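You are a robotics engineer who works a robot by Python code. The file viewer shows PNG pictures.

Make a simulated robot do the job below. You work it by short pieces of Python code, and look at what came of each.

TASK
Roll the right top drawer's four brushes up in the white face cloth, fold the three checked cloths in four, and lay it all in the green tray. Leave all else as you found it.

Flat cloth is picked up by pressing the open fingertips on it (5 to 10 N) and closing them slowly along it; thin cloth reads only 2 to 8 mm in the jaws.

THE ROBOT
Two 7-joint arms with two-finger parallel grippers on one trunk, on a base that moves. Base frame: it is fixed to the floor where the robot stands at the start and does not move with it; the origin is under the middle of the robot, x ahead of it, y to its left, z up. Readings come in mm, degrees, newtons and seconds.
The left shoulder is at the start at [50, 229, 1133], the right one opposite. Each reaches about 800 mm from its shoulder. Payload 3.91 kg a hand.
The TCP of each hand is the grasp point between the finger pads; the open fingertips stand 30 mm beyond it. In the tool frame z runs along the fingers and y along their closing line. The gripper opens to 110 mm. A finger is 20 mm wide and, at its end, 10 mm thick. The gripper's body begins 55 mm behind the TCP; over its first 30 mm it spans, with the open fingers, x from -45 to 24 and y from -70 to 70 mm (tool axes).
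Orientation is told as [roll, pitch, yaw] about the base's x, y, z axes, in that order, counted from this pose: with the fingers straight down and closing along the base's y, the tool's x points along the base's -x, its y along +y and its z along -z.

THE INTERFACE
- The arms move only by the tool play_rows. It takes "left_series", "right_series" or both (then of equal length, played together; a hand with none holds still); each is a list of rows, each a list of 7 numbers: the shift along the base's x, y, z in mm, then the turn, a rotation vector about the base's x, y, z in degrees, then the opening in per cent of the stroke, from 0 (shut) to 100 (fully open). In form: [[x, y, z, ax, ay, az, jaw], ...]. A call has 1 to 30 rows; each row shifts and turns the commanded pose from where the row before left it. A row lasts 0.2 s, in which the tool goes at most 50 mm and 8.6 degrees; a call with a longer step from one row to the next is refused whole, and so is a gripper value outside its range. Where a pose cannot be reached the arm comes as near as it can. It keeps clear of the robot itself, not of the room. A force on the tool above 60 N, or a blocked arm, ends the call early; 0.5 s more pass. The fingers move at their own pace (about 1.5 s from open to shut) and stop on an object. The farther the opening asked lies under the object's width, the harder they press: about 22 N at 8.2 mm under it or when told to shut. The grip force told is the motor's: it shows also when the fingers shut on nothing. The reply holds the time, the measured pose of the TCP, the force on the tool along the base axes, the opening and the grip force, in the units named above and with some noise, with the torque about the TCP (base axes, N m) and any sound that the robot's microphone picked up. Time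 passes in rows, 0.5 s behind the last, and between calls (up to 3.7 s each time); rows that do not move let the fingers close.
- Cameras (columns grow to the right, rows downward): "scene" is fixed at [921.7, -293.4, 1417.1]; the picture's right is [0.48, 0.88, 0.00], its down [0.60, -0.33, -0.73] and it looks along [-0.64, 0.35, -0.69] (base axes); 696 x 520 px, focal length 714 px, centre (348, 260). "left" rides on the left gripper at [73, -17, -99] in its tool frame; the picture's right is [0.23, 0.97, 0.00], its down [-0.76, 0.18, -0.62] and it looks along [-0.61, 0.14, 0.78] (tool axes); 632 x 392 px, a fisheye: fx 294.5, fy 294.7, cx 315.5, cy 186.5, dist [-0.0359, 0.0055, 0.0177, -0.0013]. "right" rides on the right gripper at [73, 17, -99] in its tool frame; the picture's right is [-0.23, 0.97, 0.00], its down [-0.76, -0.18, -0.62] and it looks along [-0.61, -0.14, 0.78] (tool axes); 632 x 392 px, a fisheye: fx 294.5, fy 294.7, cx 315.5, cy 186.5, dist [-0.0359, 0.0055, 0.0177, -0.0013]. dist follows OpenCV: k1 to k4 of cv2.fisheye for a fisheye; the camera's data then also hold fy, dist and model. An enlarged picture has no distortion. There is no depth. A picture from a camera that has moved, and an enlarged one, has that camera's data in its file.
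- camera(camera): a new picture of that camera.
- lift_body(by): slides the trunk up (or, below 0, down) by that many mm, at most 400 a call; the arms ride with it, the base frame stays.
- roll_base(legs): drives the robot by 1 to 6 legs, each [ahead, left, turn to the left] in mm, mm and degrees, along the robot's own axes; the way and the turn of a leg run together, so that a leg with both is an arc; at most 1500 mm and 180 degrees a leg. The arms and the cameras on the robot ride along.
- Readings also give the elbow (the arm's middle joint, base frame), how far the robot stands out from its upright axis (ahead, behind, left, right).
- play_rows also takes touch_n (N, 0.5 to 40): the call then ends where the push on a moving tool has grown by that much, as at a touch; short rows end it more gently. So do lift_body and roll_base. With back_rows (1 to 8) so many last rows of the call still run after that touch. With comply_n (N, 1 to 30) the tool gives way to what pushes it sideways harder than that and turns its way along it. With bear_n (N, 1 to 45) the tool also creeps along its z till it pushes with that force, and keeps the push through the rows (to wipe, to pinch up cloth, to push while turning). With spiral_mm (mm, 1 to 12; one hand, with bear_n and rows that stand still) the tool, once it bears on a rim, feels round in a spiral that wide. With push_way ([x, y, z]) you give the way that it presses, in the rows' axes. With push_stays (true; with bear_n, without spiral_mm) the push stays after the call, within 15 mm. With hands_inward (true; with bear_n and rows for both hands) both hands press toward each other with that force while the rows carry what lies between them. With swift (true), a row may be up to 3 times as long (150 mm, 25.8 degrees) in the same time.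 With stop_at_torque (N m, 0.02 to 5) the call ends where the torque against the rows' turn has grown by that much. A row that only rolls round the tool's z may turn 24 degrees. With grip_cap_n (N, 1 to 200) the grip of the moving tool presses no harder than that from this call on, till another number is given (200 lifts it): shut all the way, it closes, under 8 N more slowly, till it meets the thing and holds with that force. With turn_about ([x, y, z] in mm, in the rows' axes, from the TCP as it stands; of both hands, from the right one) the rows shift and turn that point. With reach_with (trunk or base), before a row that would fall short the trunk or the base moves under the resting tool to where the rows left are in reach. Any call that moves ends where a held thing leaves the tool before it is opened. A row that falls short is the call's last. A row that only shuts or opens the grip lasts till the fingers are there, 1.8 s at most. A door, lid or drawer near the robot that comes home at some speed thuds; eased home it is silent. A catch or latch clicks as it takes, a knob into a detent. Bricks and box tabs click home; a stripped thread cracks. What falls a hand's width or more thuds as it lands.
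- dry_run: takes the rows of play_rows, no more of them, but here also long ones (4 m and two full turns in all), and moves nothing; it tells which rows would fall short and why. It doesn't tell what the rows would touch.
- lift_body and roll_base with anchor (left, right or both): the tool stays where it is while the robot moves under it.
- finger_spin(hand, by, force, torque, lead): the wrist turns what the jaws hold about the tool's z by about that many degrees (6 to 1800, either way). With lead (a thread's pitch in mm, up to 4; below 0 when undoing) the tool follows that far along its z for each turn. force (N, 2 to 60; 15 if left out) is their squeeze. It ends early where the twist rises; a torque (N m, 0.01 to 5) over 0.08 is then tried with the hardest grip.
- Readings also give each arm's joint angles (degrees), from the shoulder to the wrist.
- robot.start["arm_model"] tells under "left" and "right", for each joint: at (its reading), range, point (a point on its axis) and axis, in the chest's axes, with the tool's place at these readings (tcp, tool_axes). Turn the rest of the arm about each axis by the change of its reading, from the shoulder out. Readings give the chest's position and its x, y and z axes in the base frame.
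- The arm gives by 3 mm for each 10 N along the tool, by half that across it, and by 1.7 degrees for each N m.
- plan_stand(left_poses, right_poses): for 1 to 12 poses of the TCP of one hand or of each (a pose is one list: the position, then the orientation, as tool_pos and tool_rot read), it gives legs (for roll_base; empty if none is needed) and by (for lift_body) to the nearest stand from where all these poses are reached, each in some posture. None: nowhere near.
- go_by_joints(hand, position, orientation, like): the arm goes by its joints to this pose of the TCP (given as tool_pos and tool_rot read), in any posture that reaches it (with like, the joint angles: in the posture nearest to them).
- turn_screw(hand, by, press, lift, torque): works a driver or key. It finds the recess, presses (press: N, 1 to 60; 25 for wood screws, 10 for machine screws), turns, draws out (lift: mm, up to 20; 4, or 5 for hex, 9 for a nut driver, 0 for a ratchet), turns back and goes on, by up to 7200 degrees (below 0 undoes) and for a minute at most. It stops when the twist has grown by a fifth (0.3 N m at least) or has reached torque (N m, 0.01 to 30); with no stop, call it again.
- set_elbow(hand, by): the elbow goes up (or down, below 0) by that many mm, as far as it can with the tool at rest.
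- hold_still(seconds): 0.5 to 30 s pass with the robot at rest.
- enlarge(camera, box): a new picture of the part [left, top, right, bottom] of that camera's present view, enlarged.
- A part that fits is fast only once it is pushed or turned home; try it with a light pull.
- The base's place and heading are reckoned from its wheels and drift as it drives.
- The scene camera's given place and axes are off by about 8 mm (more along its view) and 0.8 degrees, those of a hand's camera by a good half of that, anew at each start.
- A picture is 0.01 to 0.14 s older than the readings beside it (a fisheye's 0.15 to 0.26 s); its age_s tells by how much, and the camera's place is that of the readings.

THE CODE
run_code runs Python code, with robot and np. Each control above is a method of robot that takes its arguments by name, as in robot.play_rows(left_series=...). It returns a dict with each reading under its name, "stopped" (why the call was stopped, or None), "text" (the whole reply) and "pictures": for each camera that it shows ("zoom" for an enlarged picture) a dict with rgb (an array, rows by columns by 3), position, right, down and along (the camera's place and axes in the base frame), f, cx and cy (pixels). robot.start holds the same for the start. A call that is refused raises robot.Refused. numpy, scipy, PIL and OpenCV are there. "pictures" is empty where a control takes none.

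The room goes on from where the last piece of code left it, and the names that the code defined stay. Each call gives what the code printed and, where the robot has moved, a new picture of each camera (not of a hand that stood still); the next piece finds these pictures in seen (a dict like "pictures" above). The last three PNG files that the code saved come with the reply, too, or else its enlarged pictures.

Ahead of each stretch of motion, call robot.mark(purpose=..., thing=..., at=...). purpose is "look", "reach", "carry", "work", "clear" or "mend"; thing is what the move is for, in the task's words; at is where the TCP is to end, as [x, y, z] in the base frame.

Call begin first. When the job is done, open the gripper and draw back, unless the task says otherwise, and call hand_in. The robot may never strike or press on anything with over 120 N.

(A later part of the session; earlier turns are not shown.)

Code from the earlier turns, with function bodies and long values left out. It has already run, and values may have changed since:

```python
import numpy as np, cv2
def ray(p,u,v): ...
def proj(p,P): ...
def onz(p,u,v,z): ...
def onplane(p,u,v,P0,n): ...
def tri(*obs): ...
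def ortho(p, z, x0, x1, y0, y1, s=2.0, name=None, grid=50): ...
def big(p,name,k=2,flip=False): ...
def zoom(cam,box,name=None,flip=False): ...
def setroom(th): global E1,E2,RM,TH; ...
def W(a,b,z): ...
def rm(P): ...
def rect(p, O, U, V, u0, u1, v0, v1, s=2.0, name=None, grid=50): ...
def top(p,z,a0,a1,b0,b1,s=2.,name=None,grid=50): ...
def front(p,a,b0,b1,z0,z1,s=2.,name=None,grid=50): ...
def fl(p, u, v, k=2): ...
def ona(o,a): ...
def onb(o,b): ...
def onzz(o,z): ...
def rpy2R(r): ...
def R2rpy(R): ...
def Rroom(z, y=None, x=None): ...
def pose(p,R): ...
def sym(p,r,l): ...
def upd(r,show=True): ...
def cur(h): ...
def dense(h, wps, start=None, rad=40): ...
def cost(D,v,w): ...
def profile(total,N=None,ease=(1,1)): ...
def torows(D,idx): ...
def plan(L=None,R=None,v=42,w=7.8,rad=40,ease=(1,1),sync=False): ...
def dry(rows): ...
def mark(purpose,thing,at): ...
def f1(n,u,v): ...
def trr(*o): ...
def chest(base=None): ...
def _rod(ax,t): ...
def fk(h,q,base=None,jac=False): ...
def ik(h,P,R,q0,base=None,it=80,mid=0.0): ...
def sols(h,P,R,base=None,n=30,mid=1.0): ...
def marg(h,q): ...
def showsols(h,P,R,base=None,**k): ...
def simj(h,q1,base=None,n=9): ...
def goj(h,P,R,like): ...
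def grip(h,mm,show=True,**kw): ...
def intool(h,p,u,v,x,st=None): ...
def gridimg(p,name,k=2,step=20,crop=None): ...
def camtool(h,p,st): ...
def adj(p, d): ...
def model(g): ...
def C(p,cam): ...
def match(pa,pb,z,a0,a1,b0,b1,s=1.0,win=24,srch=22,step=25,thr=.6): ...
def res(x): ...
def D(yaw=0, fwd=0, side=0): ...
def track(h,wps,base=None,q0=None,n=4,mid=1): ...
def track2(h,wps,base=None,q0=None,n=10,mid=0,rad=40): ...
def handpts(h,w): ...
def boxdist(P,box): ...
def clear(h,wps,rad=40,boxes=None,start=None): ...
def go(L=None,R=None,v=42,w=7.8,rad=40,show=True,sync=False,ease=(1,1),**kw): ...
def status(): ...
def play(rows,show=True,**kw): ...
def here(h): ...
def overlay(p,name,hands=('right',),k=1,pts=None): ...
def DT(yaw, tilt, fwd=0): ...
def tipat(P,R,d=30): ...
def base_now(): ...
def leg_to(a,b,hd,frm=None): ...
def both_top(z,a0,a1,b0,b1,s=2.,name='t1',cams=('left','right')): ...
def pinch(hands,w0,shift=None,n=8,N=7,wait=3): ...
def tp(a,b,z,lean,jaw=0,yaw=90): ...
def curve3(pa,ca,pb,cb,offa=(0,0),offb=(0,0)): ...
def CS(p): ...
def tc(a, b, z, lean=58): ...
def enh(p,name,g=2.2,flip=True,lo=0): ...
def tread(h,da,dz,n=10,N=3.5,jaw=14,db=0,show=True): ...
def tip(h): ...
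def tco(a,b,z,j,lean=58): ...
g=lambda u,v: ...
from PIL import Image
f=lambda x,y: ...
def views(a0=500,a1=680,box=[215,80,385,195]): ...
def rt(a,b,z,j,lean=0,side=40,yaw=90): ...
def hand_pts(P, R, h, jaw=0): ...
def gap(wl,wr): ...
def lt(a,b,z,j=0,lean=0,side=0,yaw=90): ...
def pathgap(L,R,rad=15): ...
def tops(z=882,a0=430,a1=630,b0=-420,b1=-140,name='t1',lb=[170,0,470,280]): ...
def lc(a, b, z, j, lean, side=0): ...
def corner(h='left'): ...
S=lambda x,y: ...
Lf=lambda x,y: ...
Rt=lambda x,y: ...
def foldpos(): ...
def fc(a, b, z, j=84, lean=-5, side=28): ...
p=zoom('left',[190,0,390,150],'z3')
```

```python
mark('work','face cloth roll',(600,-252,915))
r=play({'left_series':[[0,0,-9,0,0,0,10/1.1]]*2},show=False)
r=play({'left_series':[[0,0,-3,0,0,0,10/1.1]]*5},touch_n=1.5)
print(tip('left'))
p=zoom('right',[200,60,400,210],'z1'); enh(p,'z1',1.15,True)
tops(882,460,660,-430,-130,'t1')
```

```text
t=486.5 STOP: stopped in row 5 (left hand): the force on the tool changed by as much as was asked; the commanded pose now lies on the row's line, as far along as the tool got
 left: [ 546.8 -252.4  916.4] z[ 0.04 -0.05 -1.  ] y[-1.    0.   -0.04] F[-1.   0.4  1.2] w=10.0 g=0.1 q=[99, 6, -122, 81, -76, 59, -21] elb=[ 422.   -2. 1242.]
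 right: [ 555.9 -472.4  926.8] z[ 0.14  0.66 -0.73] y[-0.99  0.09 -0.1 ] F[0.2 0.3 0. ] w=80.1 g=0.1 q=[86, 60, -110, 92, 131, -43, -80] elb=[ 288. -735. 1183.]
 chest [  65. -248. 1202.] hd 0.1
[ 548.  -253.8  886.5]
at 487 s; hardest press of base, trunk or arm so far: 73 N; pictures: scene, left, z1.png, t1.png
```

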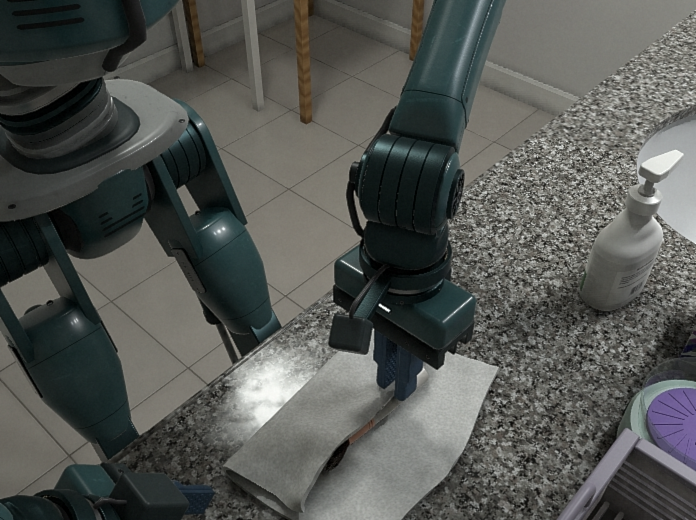

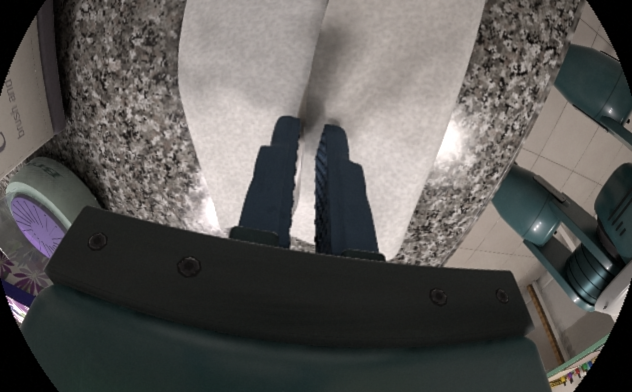

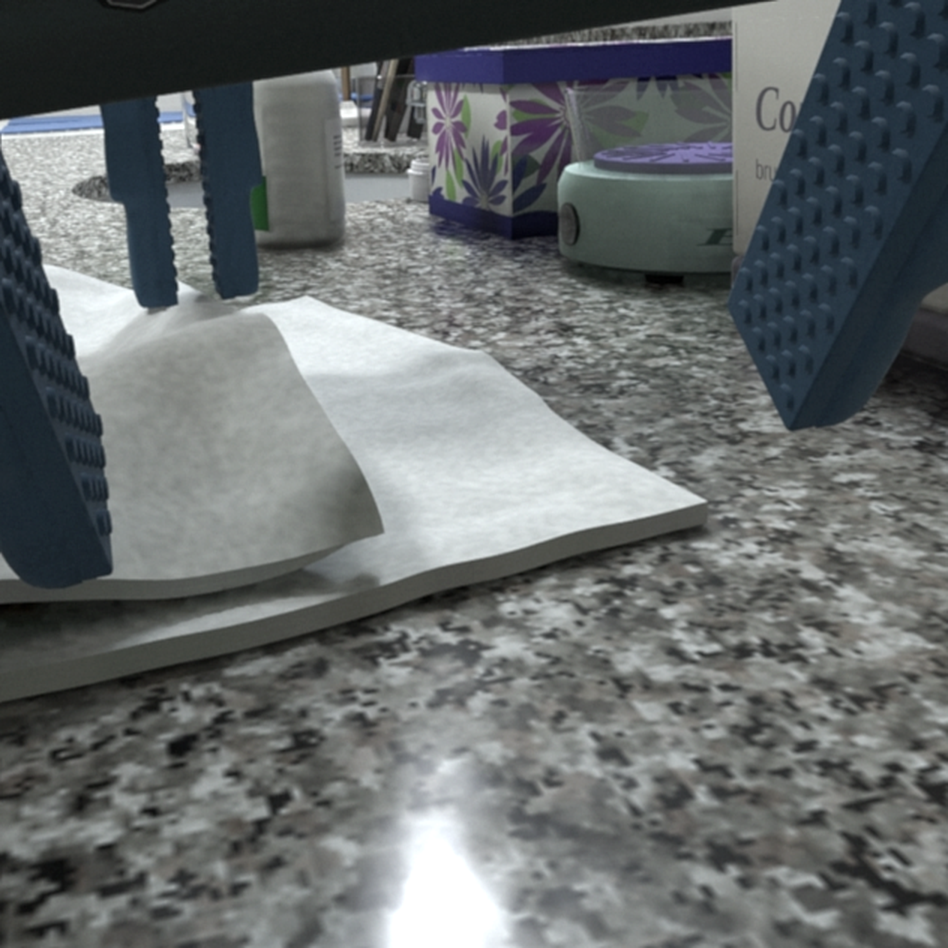

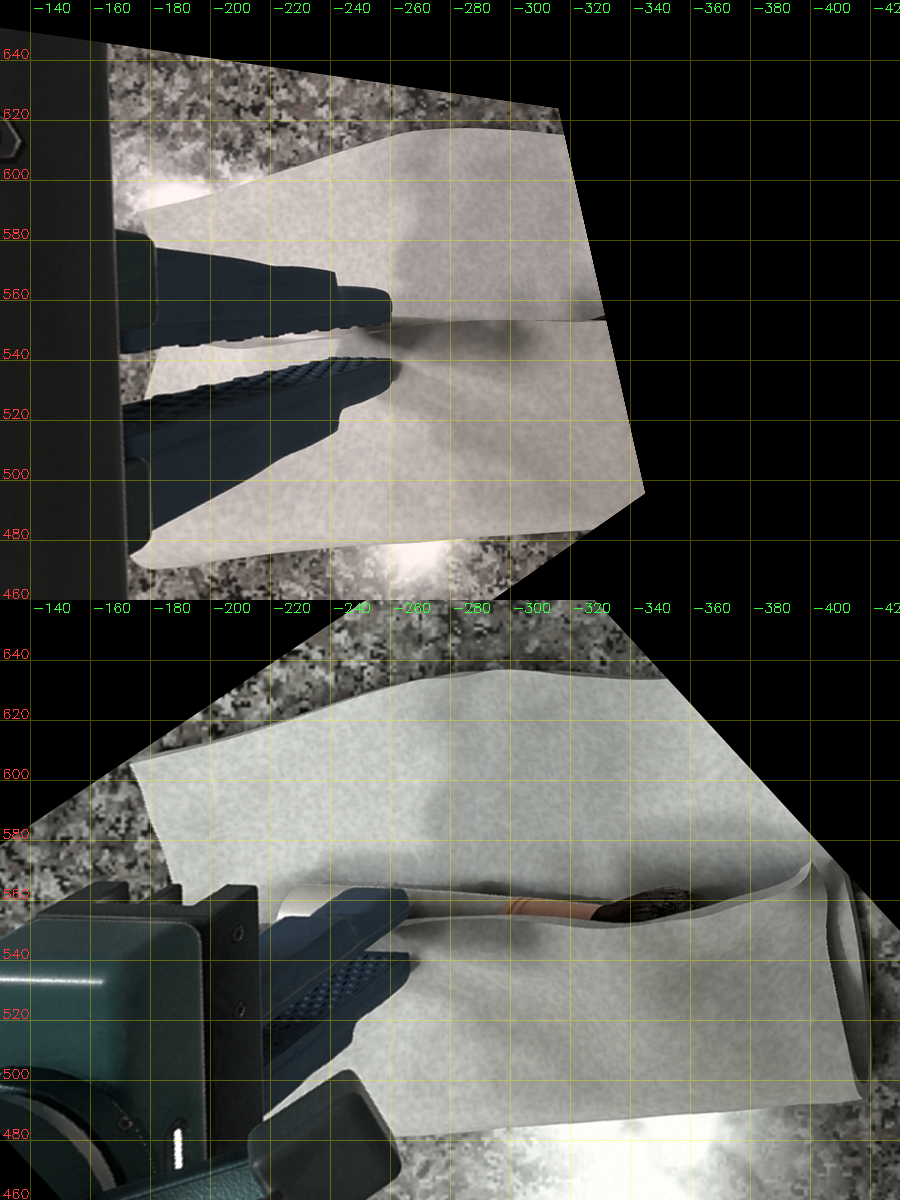

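```python
for sl in (-20,-28,-35):
  for sr in (15,25,35):
    print(sl,sr,[round(float(np.min(gap(lt(548,-250,890,10,2,sl),lt(533+d,-292,890,10,0,sr)))),0) if not isinstance(gap(lt(548,-250,890,10,2,sl),lt(533+d,-292,890,10,0,sr)),tuple) else gap(lt(548,-250,890,10,2,sl),lt(533+d,-292,890,10,0,sr)) for d in (0,30,60)])
```

```text
-20 15 [1.0, 1.0, 1.0]
-20 25 [6.0, 6.0, 7.0]
-20 35 [24.0, 24.0, 26.0]
-28 15 [3.0, 2.0, 3.0]
-28 25 [24.0, 24.0, 25.0]
-28 35 [25.0, 25.0, 26.0]
-35 15 [21.0, 21.0, 21.0]
-35 25 [24.0, 25.0, 26.0]
-35 35 [25.0, 26.0, 27.0]
at 487 s; hardest press of base, trunk or arm so far: 73 N; pictures: none, as the robot has not moved
```

```python
p=zoom('scene',[290,360,470,495],'z2'); enh(p,'z2',1.5,False)
p=zoom('left',[220,0,400,150],'z3'); enh(p,'z3',1.2,True)
ps=CS(zoom('scene',[220,320,480,515]))
Image.fromarray(top(ps,874,470,640,-420,-160,4.,None,10)).save('t1.png')
```

```text
at 487 s; hardest press of base, trunk or arm so far: 73 N; pictures: z2.png, z3.png, t1.png
```

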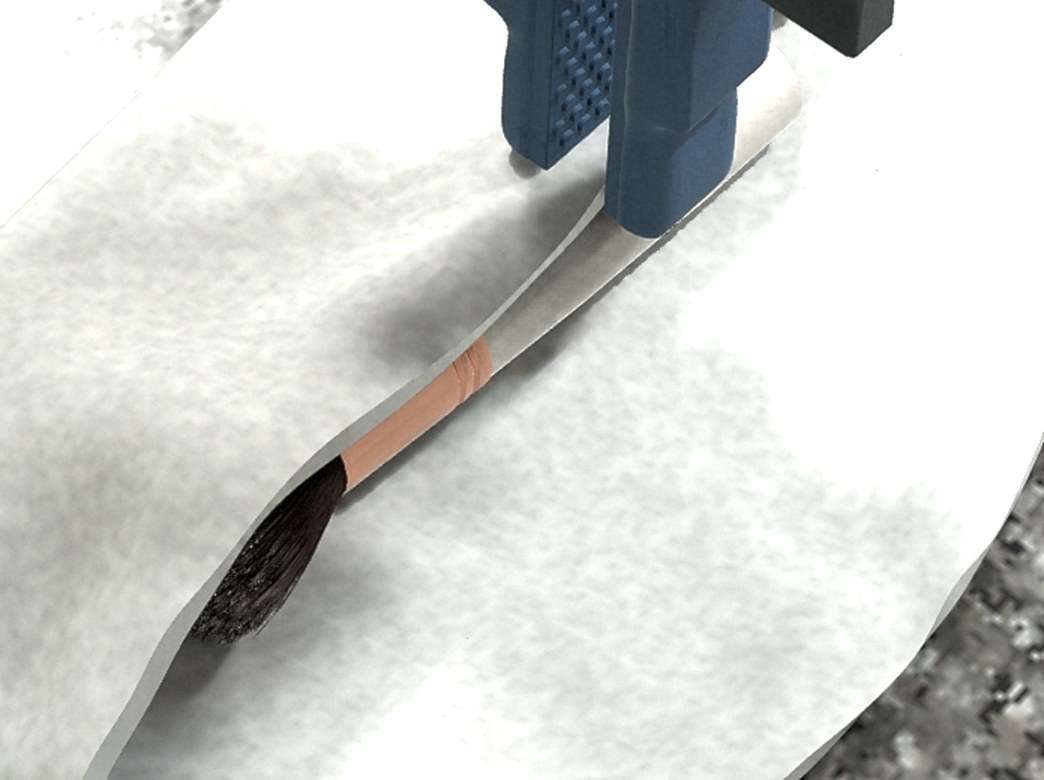

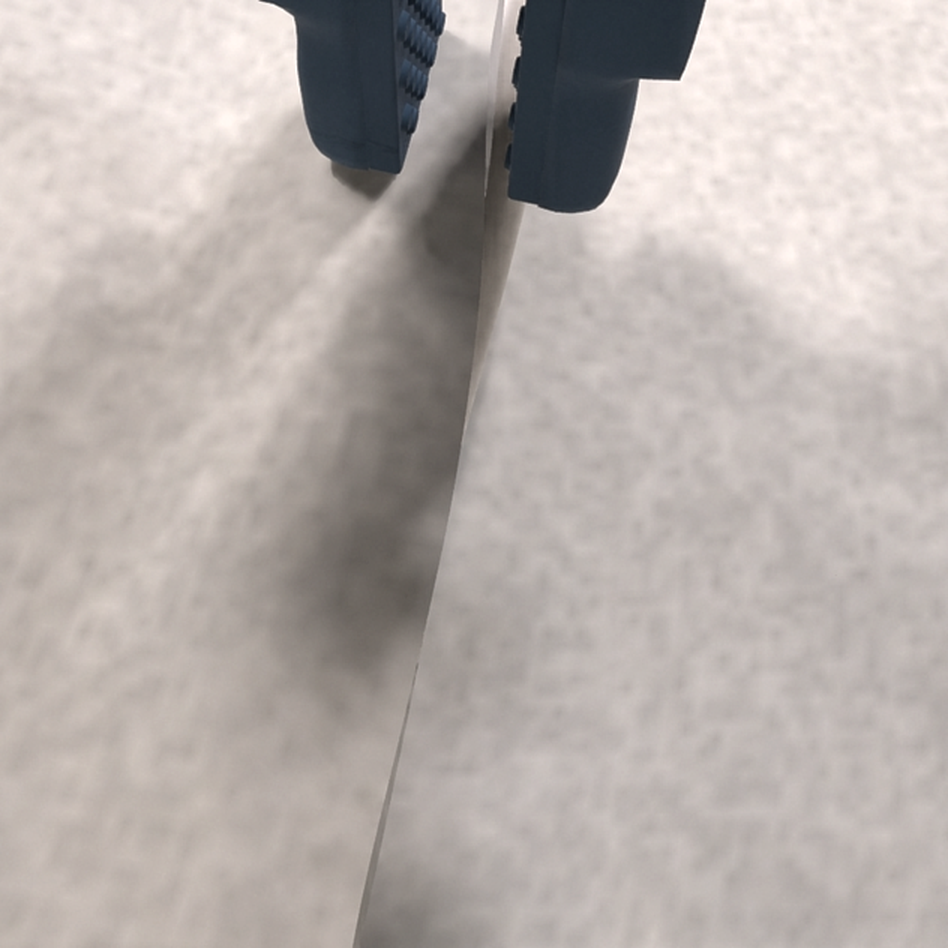

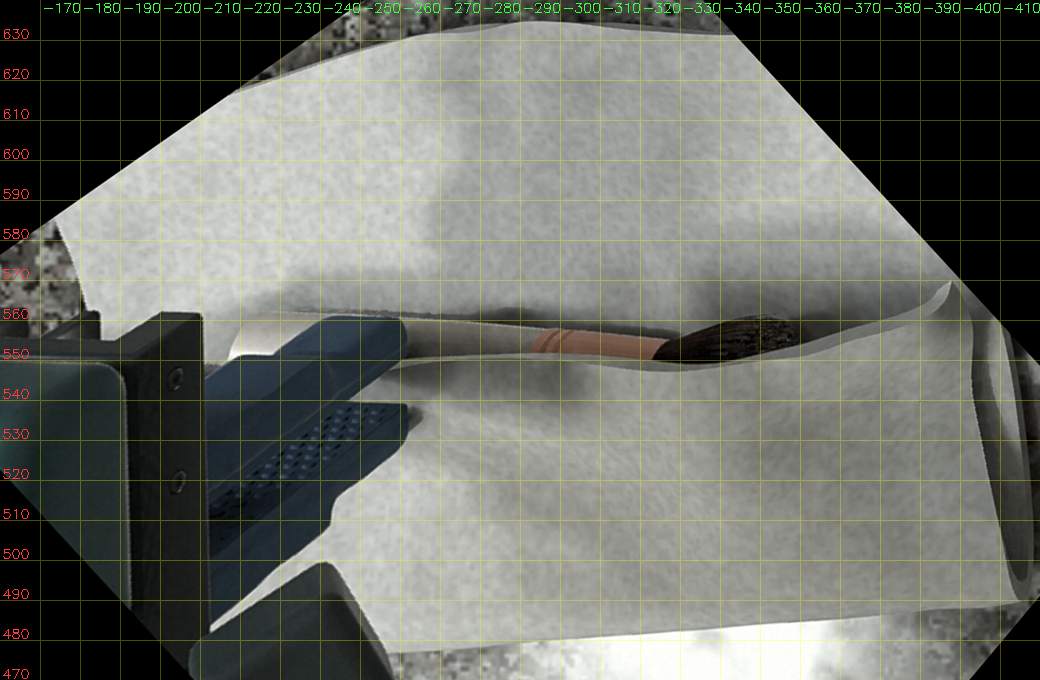

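```python
def lean_bear(h,dside,n=5,N=3,jaw=10,d=(0,0,0),piv=8):
    P,R=cur(h)[:2]
    t=P+R[:,2]*30
    sb=RM@np.array([0,1.,0])
    pv=t+sb*piv*(1 if dside<0 else -1)-P
    ax=RM@np.array([1.,0,0])*dside/n
    dd=RM@np.array(d,float)/n
    rows={h+'_series':[[*map(float,dd),*map(float,ax),jaw/1.1]]*n}
    return rows,dict(turn_about=[float(x) for x in pv],bear_n=N,push_way=[0,0,-1])
rows,kw=lean_bear('left',-25,n=5)
print(kw)
print(robot.dry_run(**rows,turn_about=kw['turn_about'])['text'][:300])
for a in (548,600,640):
    Q,E=track2('left',[lt(548,-254,890,10,2,-28),lt(a,-254,890,10,0,-28)]); print(a,Q[-1].round(),np.abs(E).max().round(1))
for a in (486,560,640):
    Q,E=track2('right',[lt(486,-297,915,10,0,25),lt(a,-297,890,10,0,25)]); print(a,Q[-1].round(),np.abs(E).max().round(1))
```

```text
{'turn_about': [-1.0652753706649492, 6.545316804553536, -29.94209801185889], 'bear_n': 3, 'push_way': [0, 0, -1]}
every row is in reach
548 [  91.   23. -113.   88.  -70.   43.  -37.] 0.0
600 [  87.   19. -109.   72.  -65.   50.  -48.] 0.2
640 [  85.   13. -105.   57.  -61.   56.  -57.] 0.2
486 [ 101.   32. -126.  107.  105.  -36.  -28.] 0.0
560 [  95.   28. -119.   88.  115.  -44.  -44.] 0.2
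640 [  89.   19. -112.   62.  123.  -55.  -60.] 0.0
at 487 s; hardest press of base, trunk or arm so far: 73 N; pictures: scene
```

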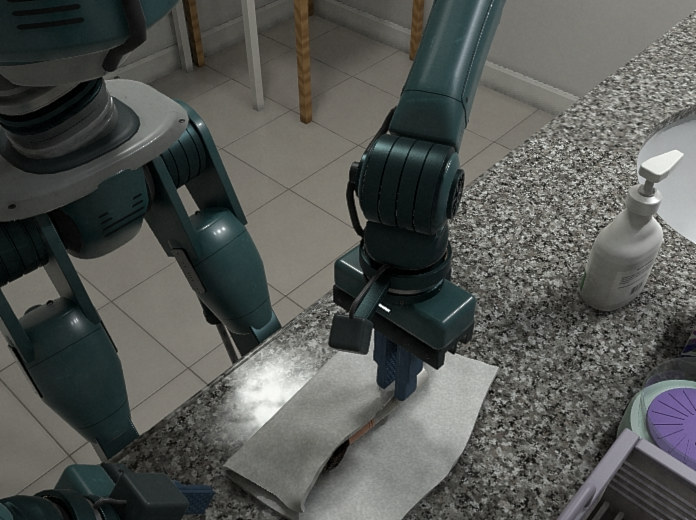

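```python
mark('work','face cloth roll (hold the flap)',(547,-240,914))
r=play(rows,**kw)
print(tip('left'))
Rw=[lt(500,-340,925,20,0,30),lt(487,-300,905,10,0,25)]
P,R,_=here('left')[:3] if len(here('left'))>2 else (*here('left'),0)
print(here('left'))
```

```text
t=488.0
 left: [ 546.6 -239.7  914.8] z[ 0.04 -0.47 -0.88] y[-1.   -0.02 -0.04] F[-1.1  0.7  2.2] w=10.0 g=0.7 q=[92, 24, -114, 90, -74, 41, -33] elb=[ 405.   91. 1201.]
 right: [ 555.8 -472.5  926.9] z[ 0.14  0.66 -0.73] y[-0.99  0.09 -0.1 ] F[ 0.2  0.2 -0.1] w=80.1 g=0.1 q=[86, 60, -110, 92, 131, -43, -80] elb=[ 288. -734. 1183.]
 chest [  65. -248. 1202.] hd 0.1
[ 547.8 -253.8  888.4]
[ 546.57875455 -239.68359366  914.8       ]
at 488 s; hardest press of base, trunk or arm so far: 73 N; pictures: scene, left
```

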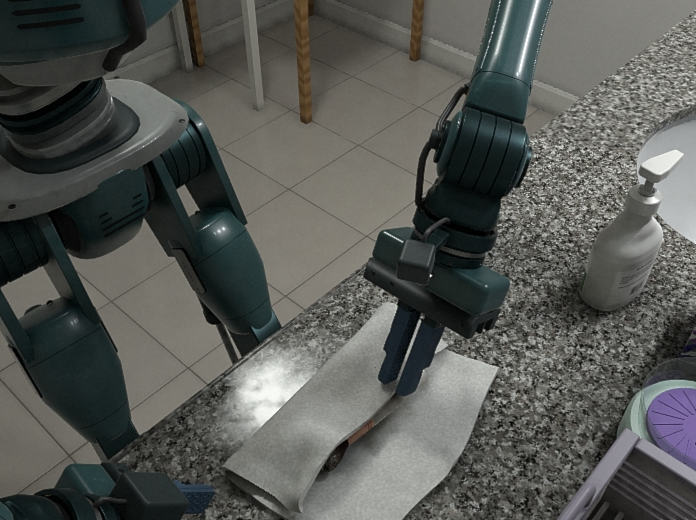

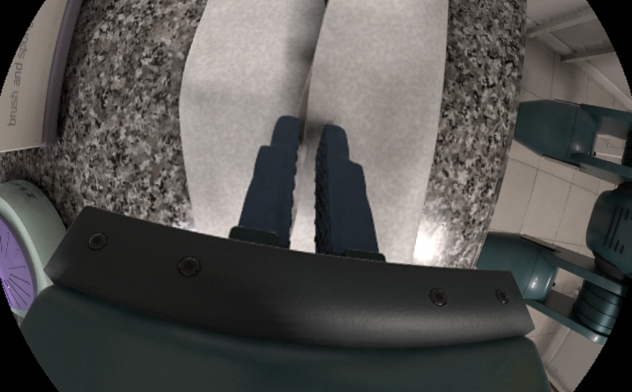

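```python
p=zoom('right',[170,50,410,230],'z1'); enh(p,'z1',1.15,True)
ps=CS(zoom('scene',[200,300,500,520]))
pl=C(zoom('left',[190,0,470,260]),'left')
Image.fromarray(np.vstack([top(ps,876,450,640,-420,-160,3.,None,20),top(pl,876,450,640,-420,-160,3.,None,20)])).save('t1.png')
```

```text
at 488 s; hardest press of base, trunk or arm so far: 73 N; pictures: z1.png, t1.png
```

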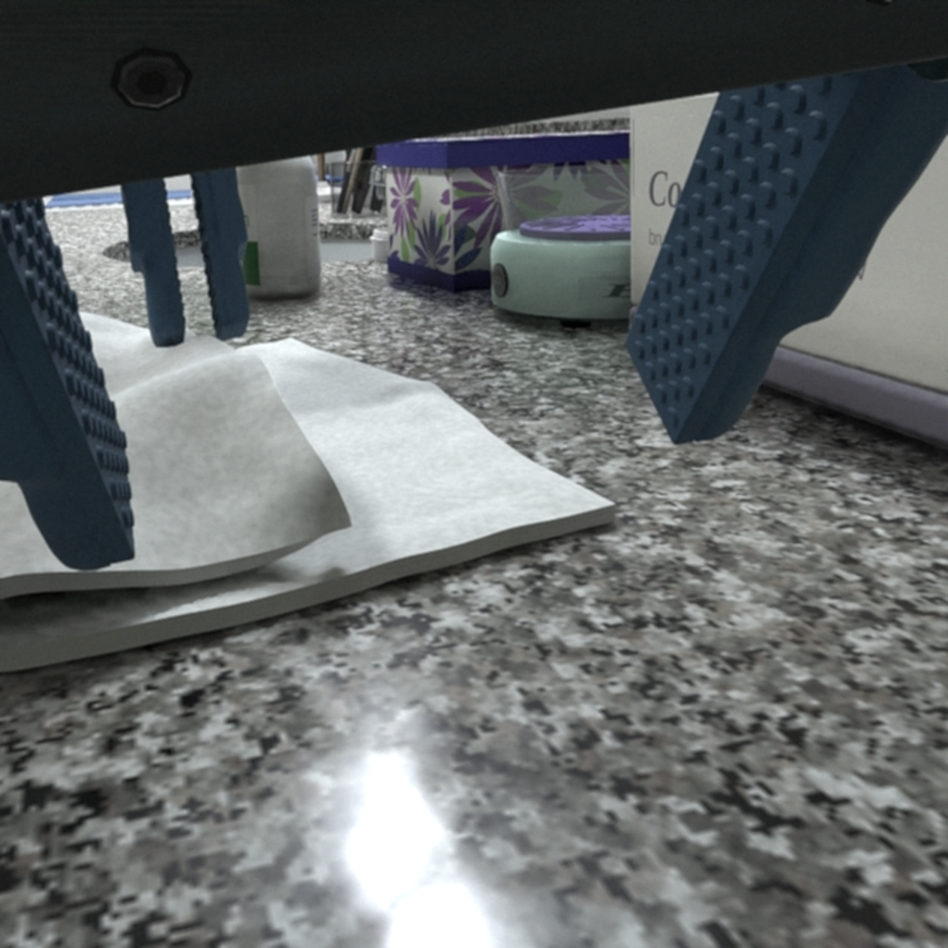

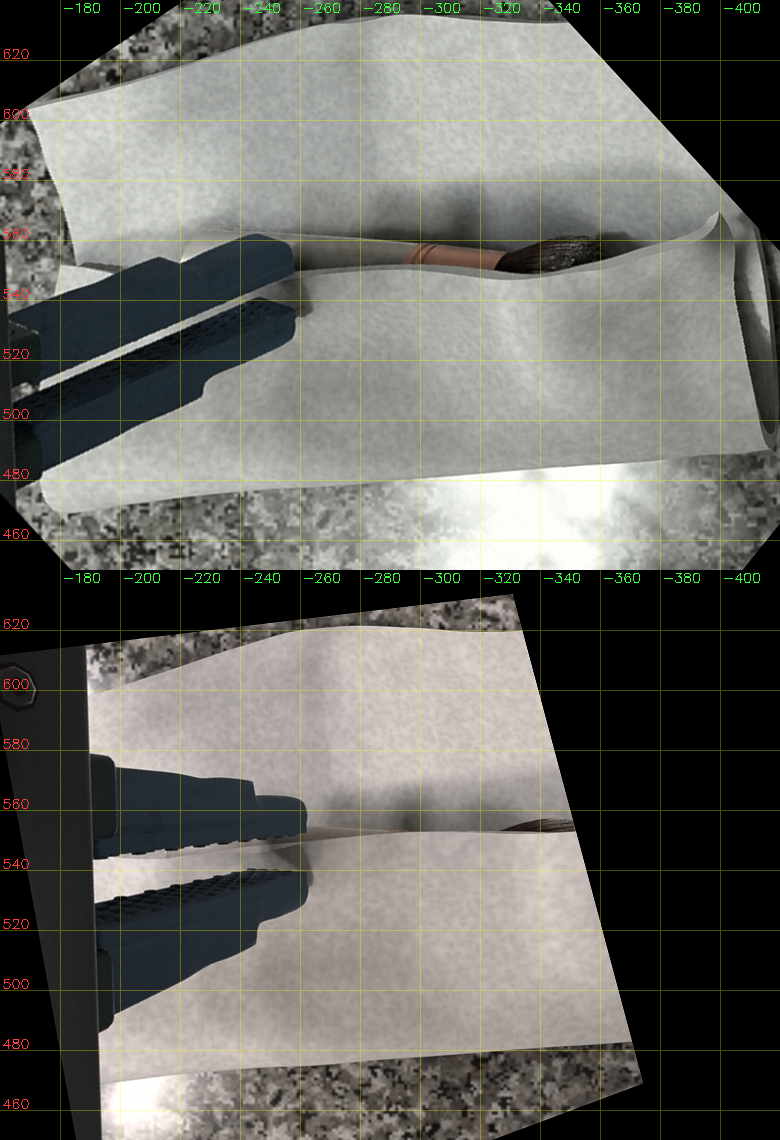

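```python
mark('reach','face cloth roll',(488,-303,915))
Rw=[lt(505,-385,928,30,2,32),lt(488,-295,915,10,0,25),lt(488,-290,898,10,0,25)]
Ln=(here('left'),cur('left')[1],10)
print([gap(Ln,w) for w in Rw])
r=go(R=Rw,v=32,rad=20)
r=play({'right_series':[[0,0,-3,0,0,0,10/1.1]]*6},touch_n=1.5)
print(tip('right'))
def v3(a0=450,a1=650,z=876,lb=[190,0,470,260],rb=[170,0,450,260]):
    ps=CS(zoom('scene',[200,300,500,520]))
    pl=C(zoom('left',lb),'left'); pr=C(zoom('right',rb),'right')
    Image.fromarray(np.vstack([top(ps,z,a0,a1,-420,-160,3.,None,20),top(pl,z,a0,a1,-420,-160,3.,None,20)])).save('t1.png')
    p=zoom('right',[190,10,430,190],'z1'); enh(p,'z1',1.15,True)
v3()
```

```text
[107.0, 14.2, 17.7]
t=490.3
 left: [ 546.4 -239.8  914.6] z[ 0.04 -0.47 -0.88] y[-1.   -0.02 -0.04] F[-1.2  0.7  2.4] w=10.0 g=0.2 q=[92, 24, -114, 90, -74, 41, -33] elb=[ 405.   91. 1202.]
 right: [ 487.8 -302.6  925.4] z[ 0.    0.43 -0.9 ] y[-1.  0.  0.] F[0.  0.1 0. ] w=10.2 g=0.0 q=[100, 32, -123, 106, 104, -38, -27] elb=[ 385. -626. 1240.]
 chest [  65. -248. 1202.] hd 0.1
t=492.1 STOP: stopped in row 6 (right hand): the force on the tool changed by as much as was asked; the commanded pose now lies on the row's line, as far along as the tool got
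 left: [ 546.2 -239.6  915.1] z[ 0.04 -0.47 -0.88] y[-1.   -0.02 -0.04] F[-1.   0.4  1.4] w=10.0 g=0.1 q=[92, 24, -114, 90, -74, 41, -33] elb=[ 405.   91. 1202.]
 right: [ 487.8 -302.4  911.7] z[ 0.    0.43 -0.9 ] y[-1.  0. -0.] F[0.2 0.  1.6] w=10.2 g=0.1 q=[99, 32, -123, 106, 102, -37, -26] elb=[ 387. -625. 1232.]
 chest [  65. -248. 1202.] hd 0.1
[ 487.8 -289.7  884.6]
at 492 s; hardest press of base, trunk or arm so far: 73 N; pictures: scene, right, t1.png, z1.png
```

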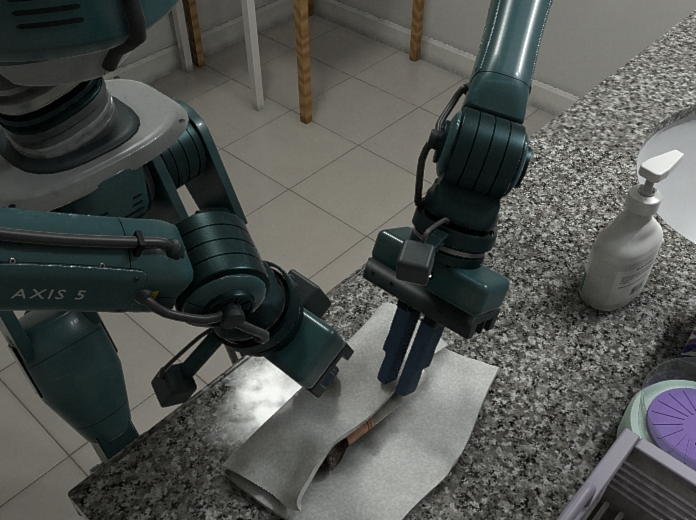

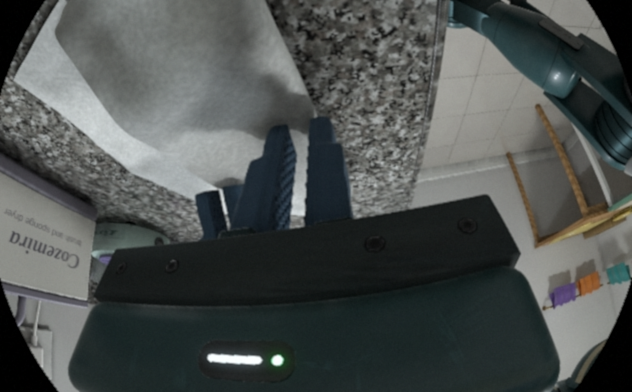

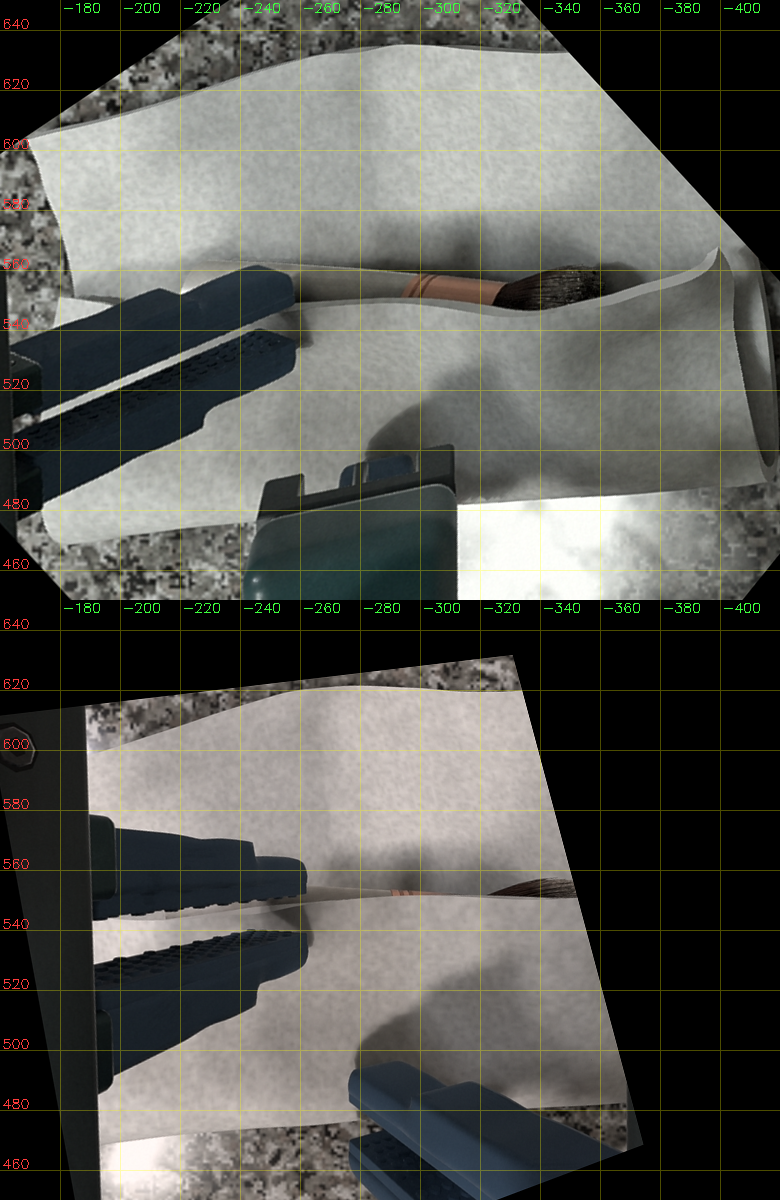

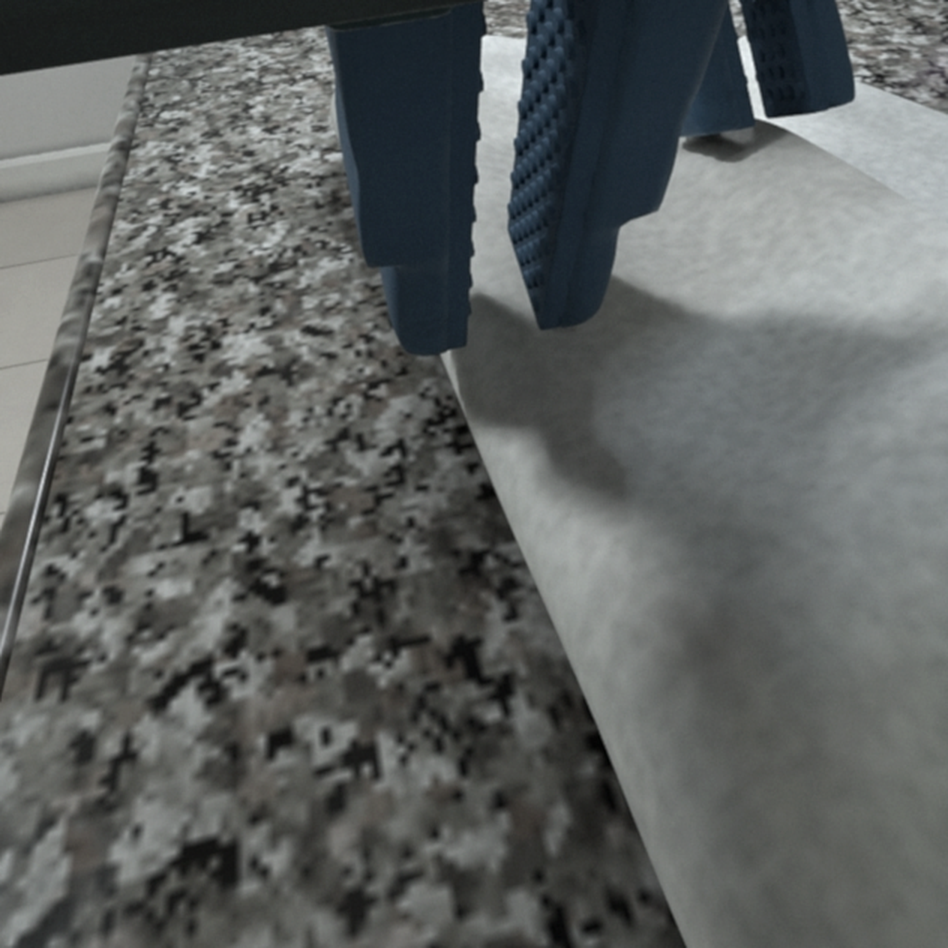

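```python
mark('work','face cloth roll (tuck the edge)',(580,-248,926))
r=go(L=[lt(550,-254,899,10,1,-28),lt(580,-258,900,10,0,-28)],v=16,rad=8,show=False)
mark('work','face cloth roll',(510,-302,911))
r=tread('right',22,0,n=5,N=3,jaw=10)
print(tip('right'),tip('left'))
v3()
```

```text
t=494.8
 left: [ 579.9 -244.4  925.8] z[ 0.01 -0.47 -0.88] y[-1. -0. -0.] F[-0.8  0.3  0.1] w=10.0 g=0.0 q=[89, 21, -109, 79, -68, 48, -42] elb=[ 411.   74. 1192.]
 right: [ 509.7 -303.2  910. ] z[ 0.    0.43 -0.9 ] y[-1.  0. -0.] F[-0.7  0.1  2.3] w=10.4 g=0.3 q=[96, 31, -121, 100, 106, -40, -32] elb=[ 390. -621. 1222.]
 chest [  65. -248. 1202.] hd 0.1
[ 509.8 -290.4  882.9] [ 580.1 -258.5  899.3]
at 495 s; hardest press of base, trunk or arm so far: 73 N; pictures: scene, right, left, t1.png, z1.png
```

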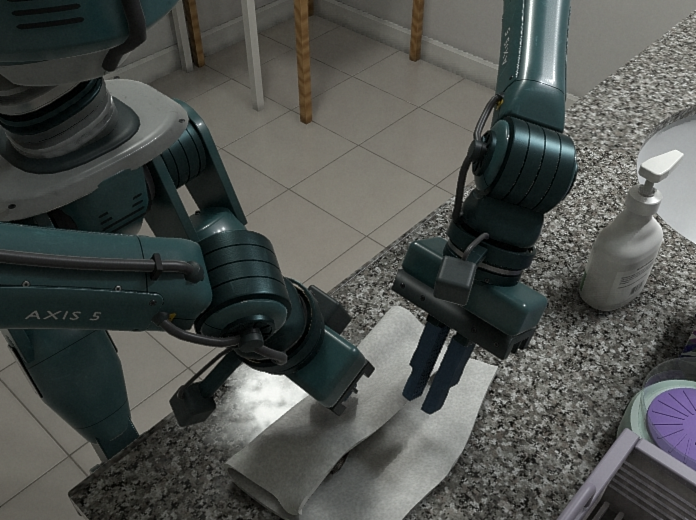

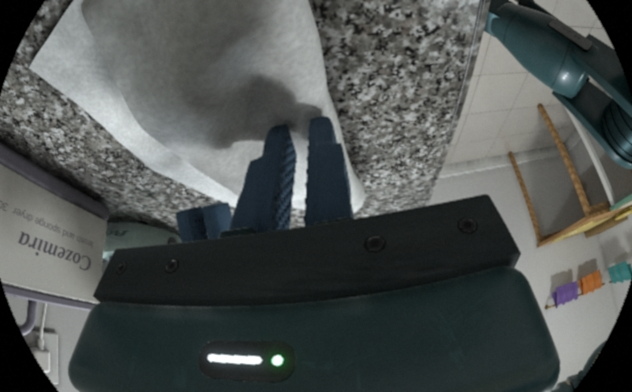

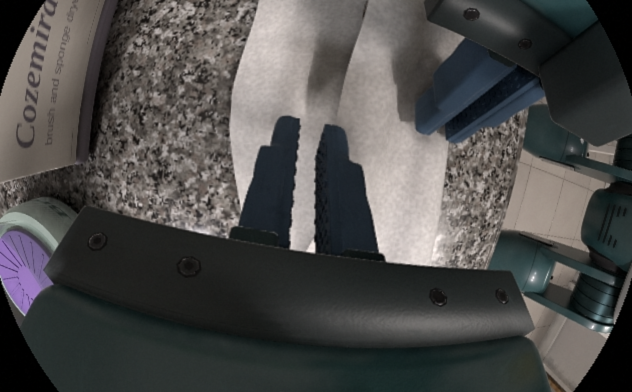

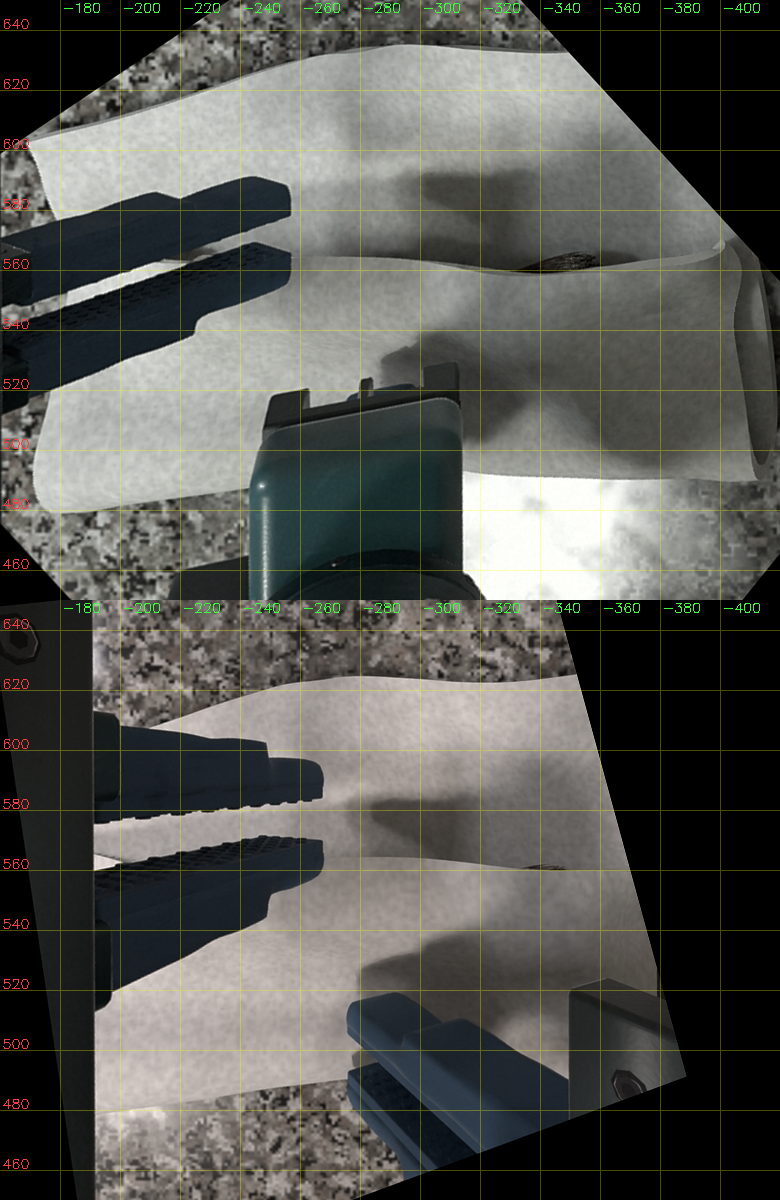

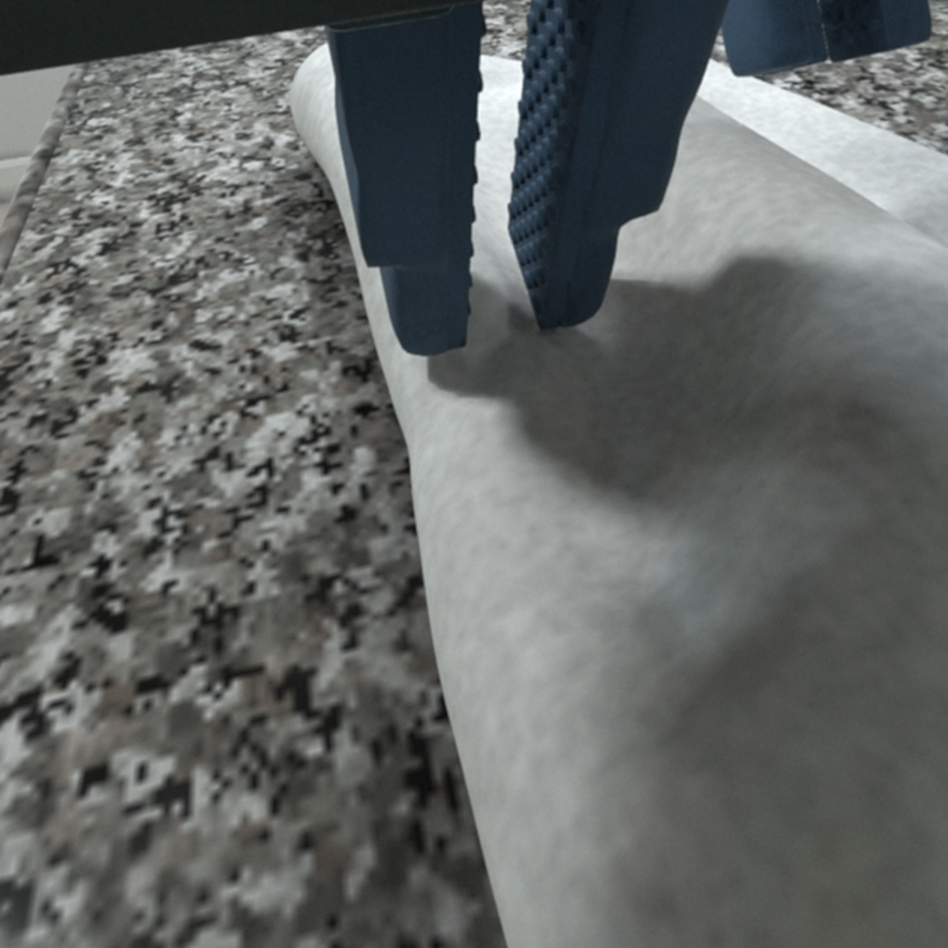

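```python
p=zoom('scene',[280,360,470,502],'z2'); enh(p,'z2',1.4,False)
p=zoom('left',[240,0,440,170],'z3'); enh(p,'z3',1.2,True)
p=zoom('right',[20,0,300,240],'z1'); enh(p,'z1',1.2,True)
```

```text
at 495 s; hardest press of base, trunk or arm so far: 73 N; pictures: z2.png, z3.png, z1.png
```

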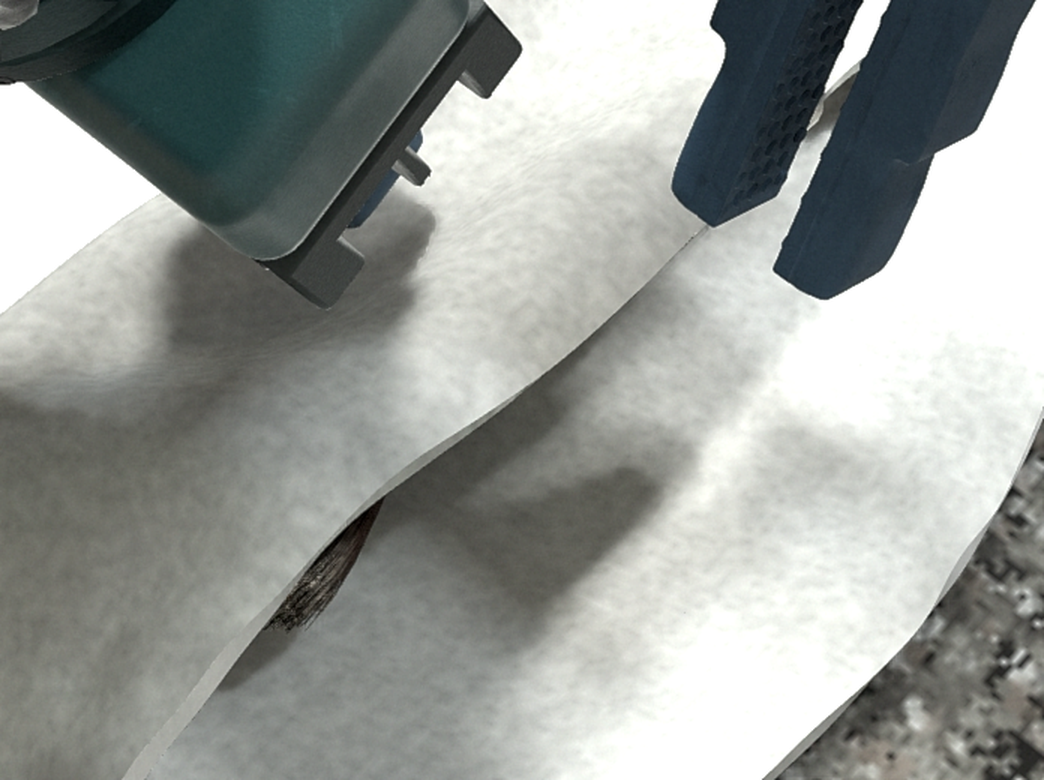

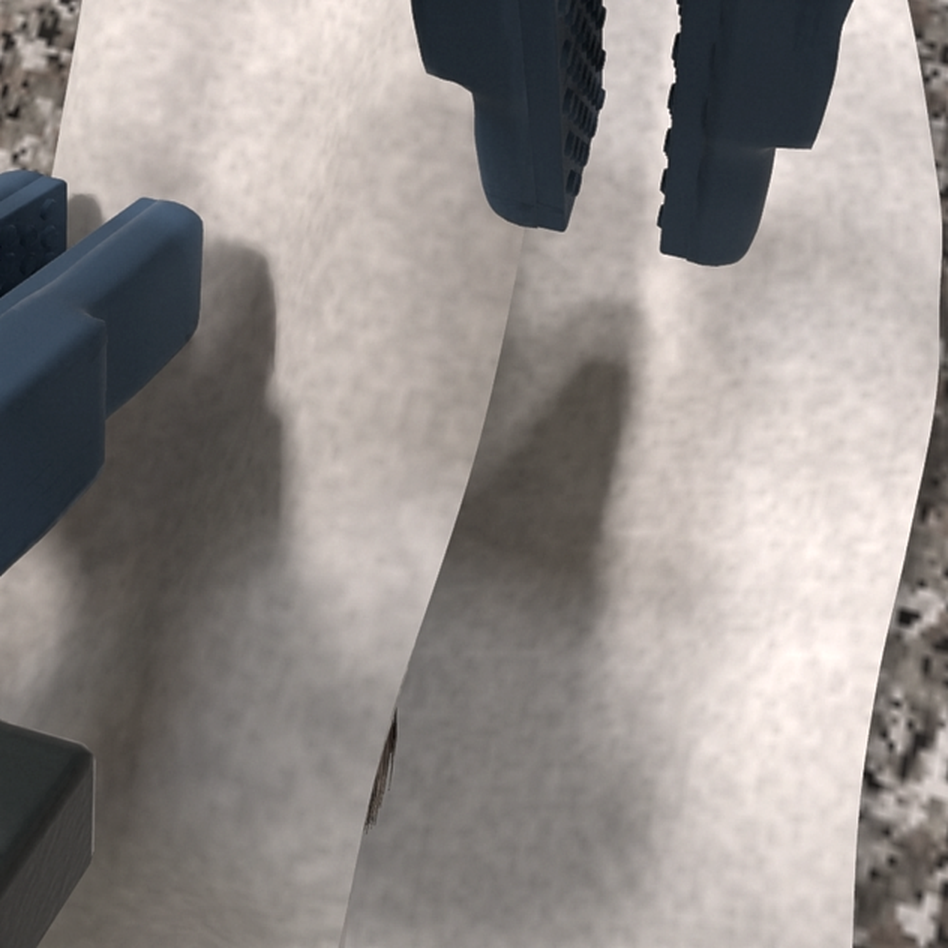

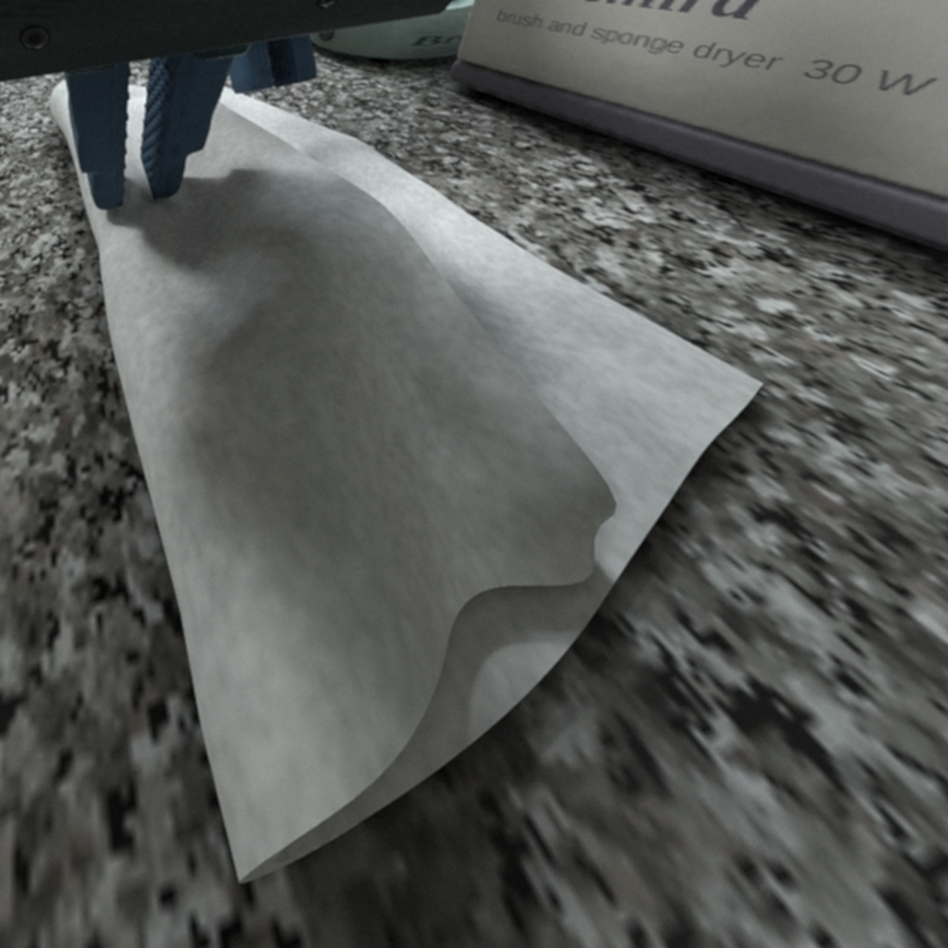

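```python
r=tread('right',15,0,n=4,N=3,jaw=10)
print(tip('right'),tip('left'))
v3()
p=zoom('scene',[270,350,490,515],'z2'); enh(p,'z2',1.4,False)
p=zoom('right',[20,0,300,240],'z1'); enh(p,'z1',1.2,True)
```

```text
t=496.0
 left: [ 579.8 -244.5  925.7] z[ 0.01 -0.47 -0.88] y[-1. -0. -0.] F[-0.7  0.4 -0.1] w=10.0 g=0.0 q=[89, 21, -109, 79, -68, 48, -42] elb=[ 411.   74. 1192.]
 right: [ 524.8 -302.6  911.4] z[ 0.    0.43 -0.9 ] y[-1.  0. -0.] F[-0.8 -0.6  3.9] w=10.4 g=0.1 q=[95, 30, -119, 96, 108, -41, -35] elb=[ 392. -617. 1217.]
 chest [  65. -248. 1202.] hd 0.1
[ 524.8 -289.8  884.3] [ 579.9 -258.6  899.2]
at 496 s; hardest press of base, trunk or arm so far: 73 N; pictures: scene, right, t1.png, z2.png, z1.png
```

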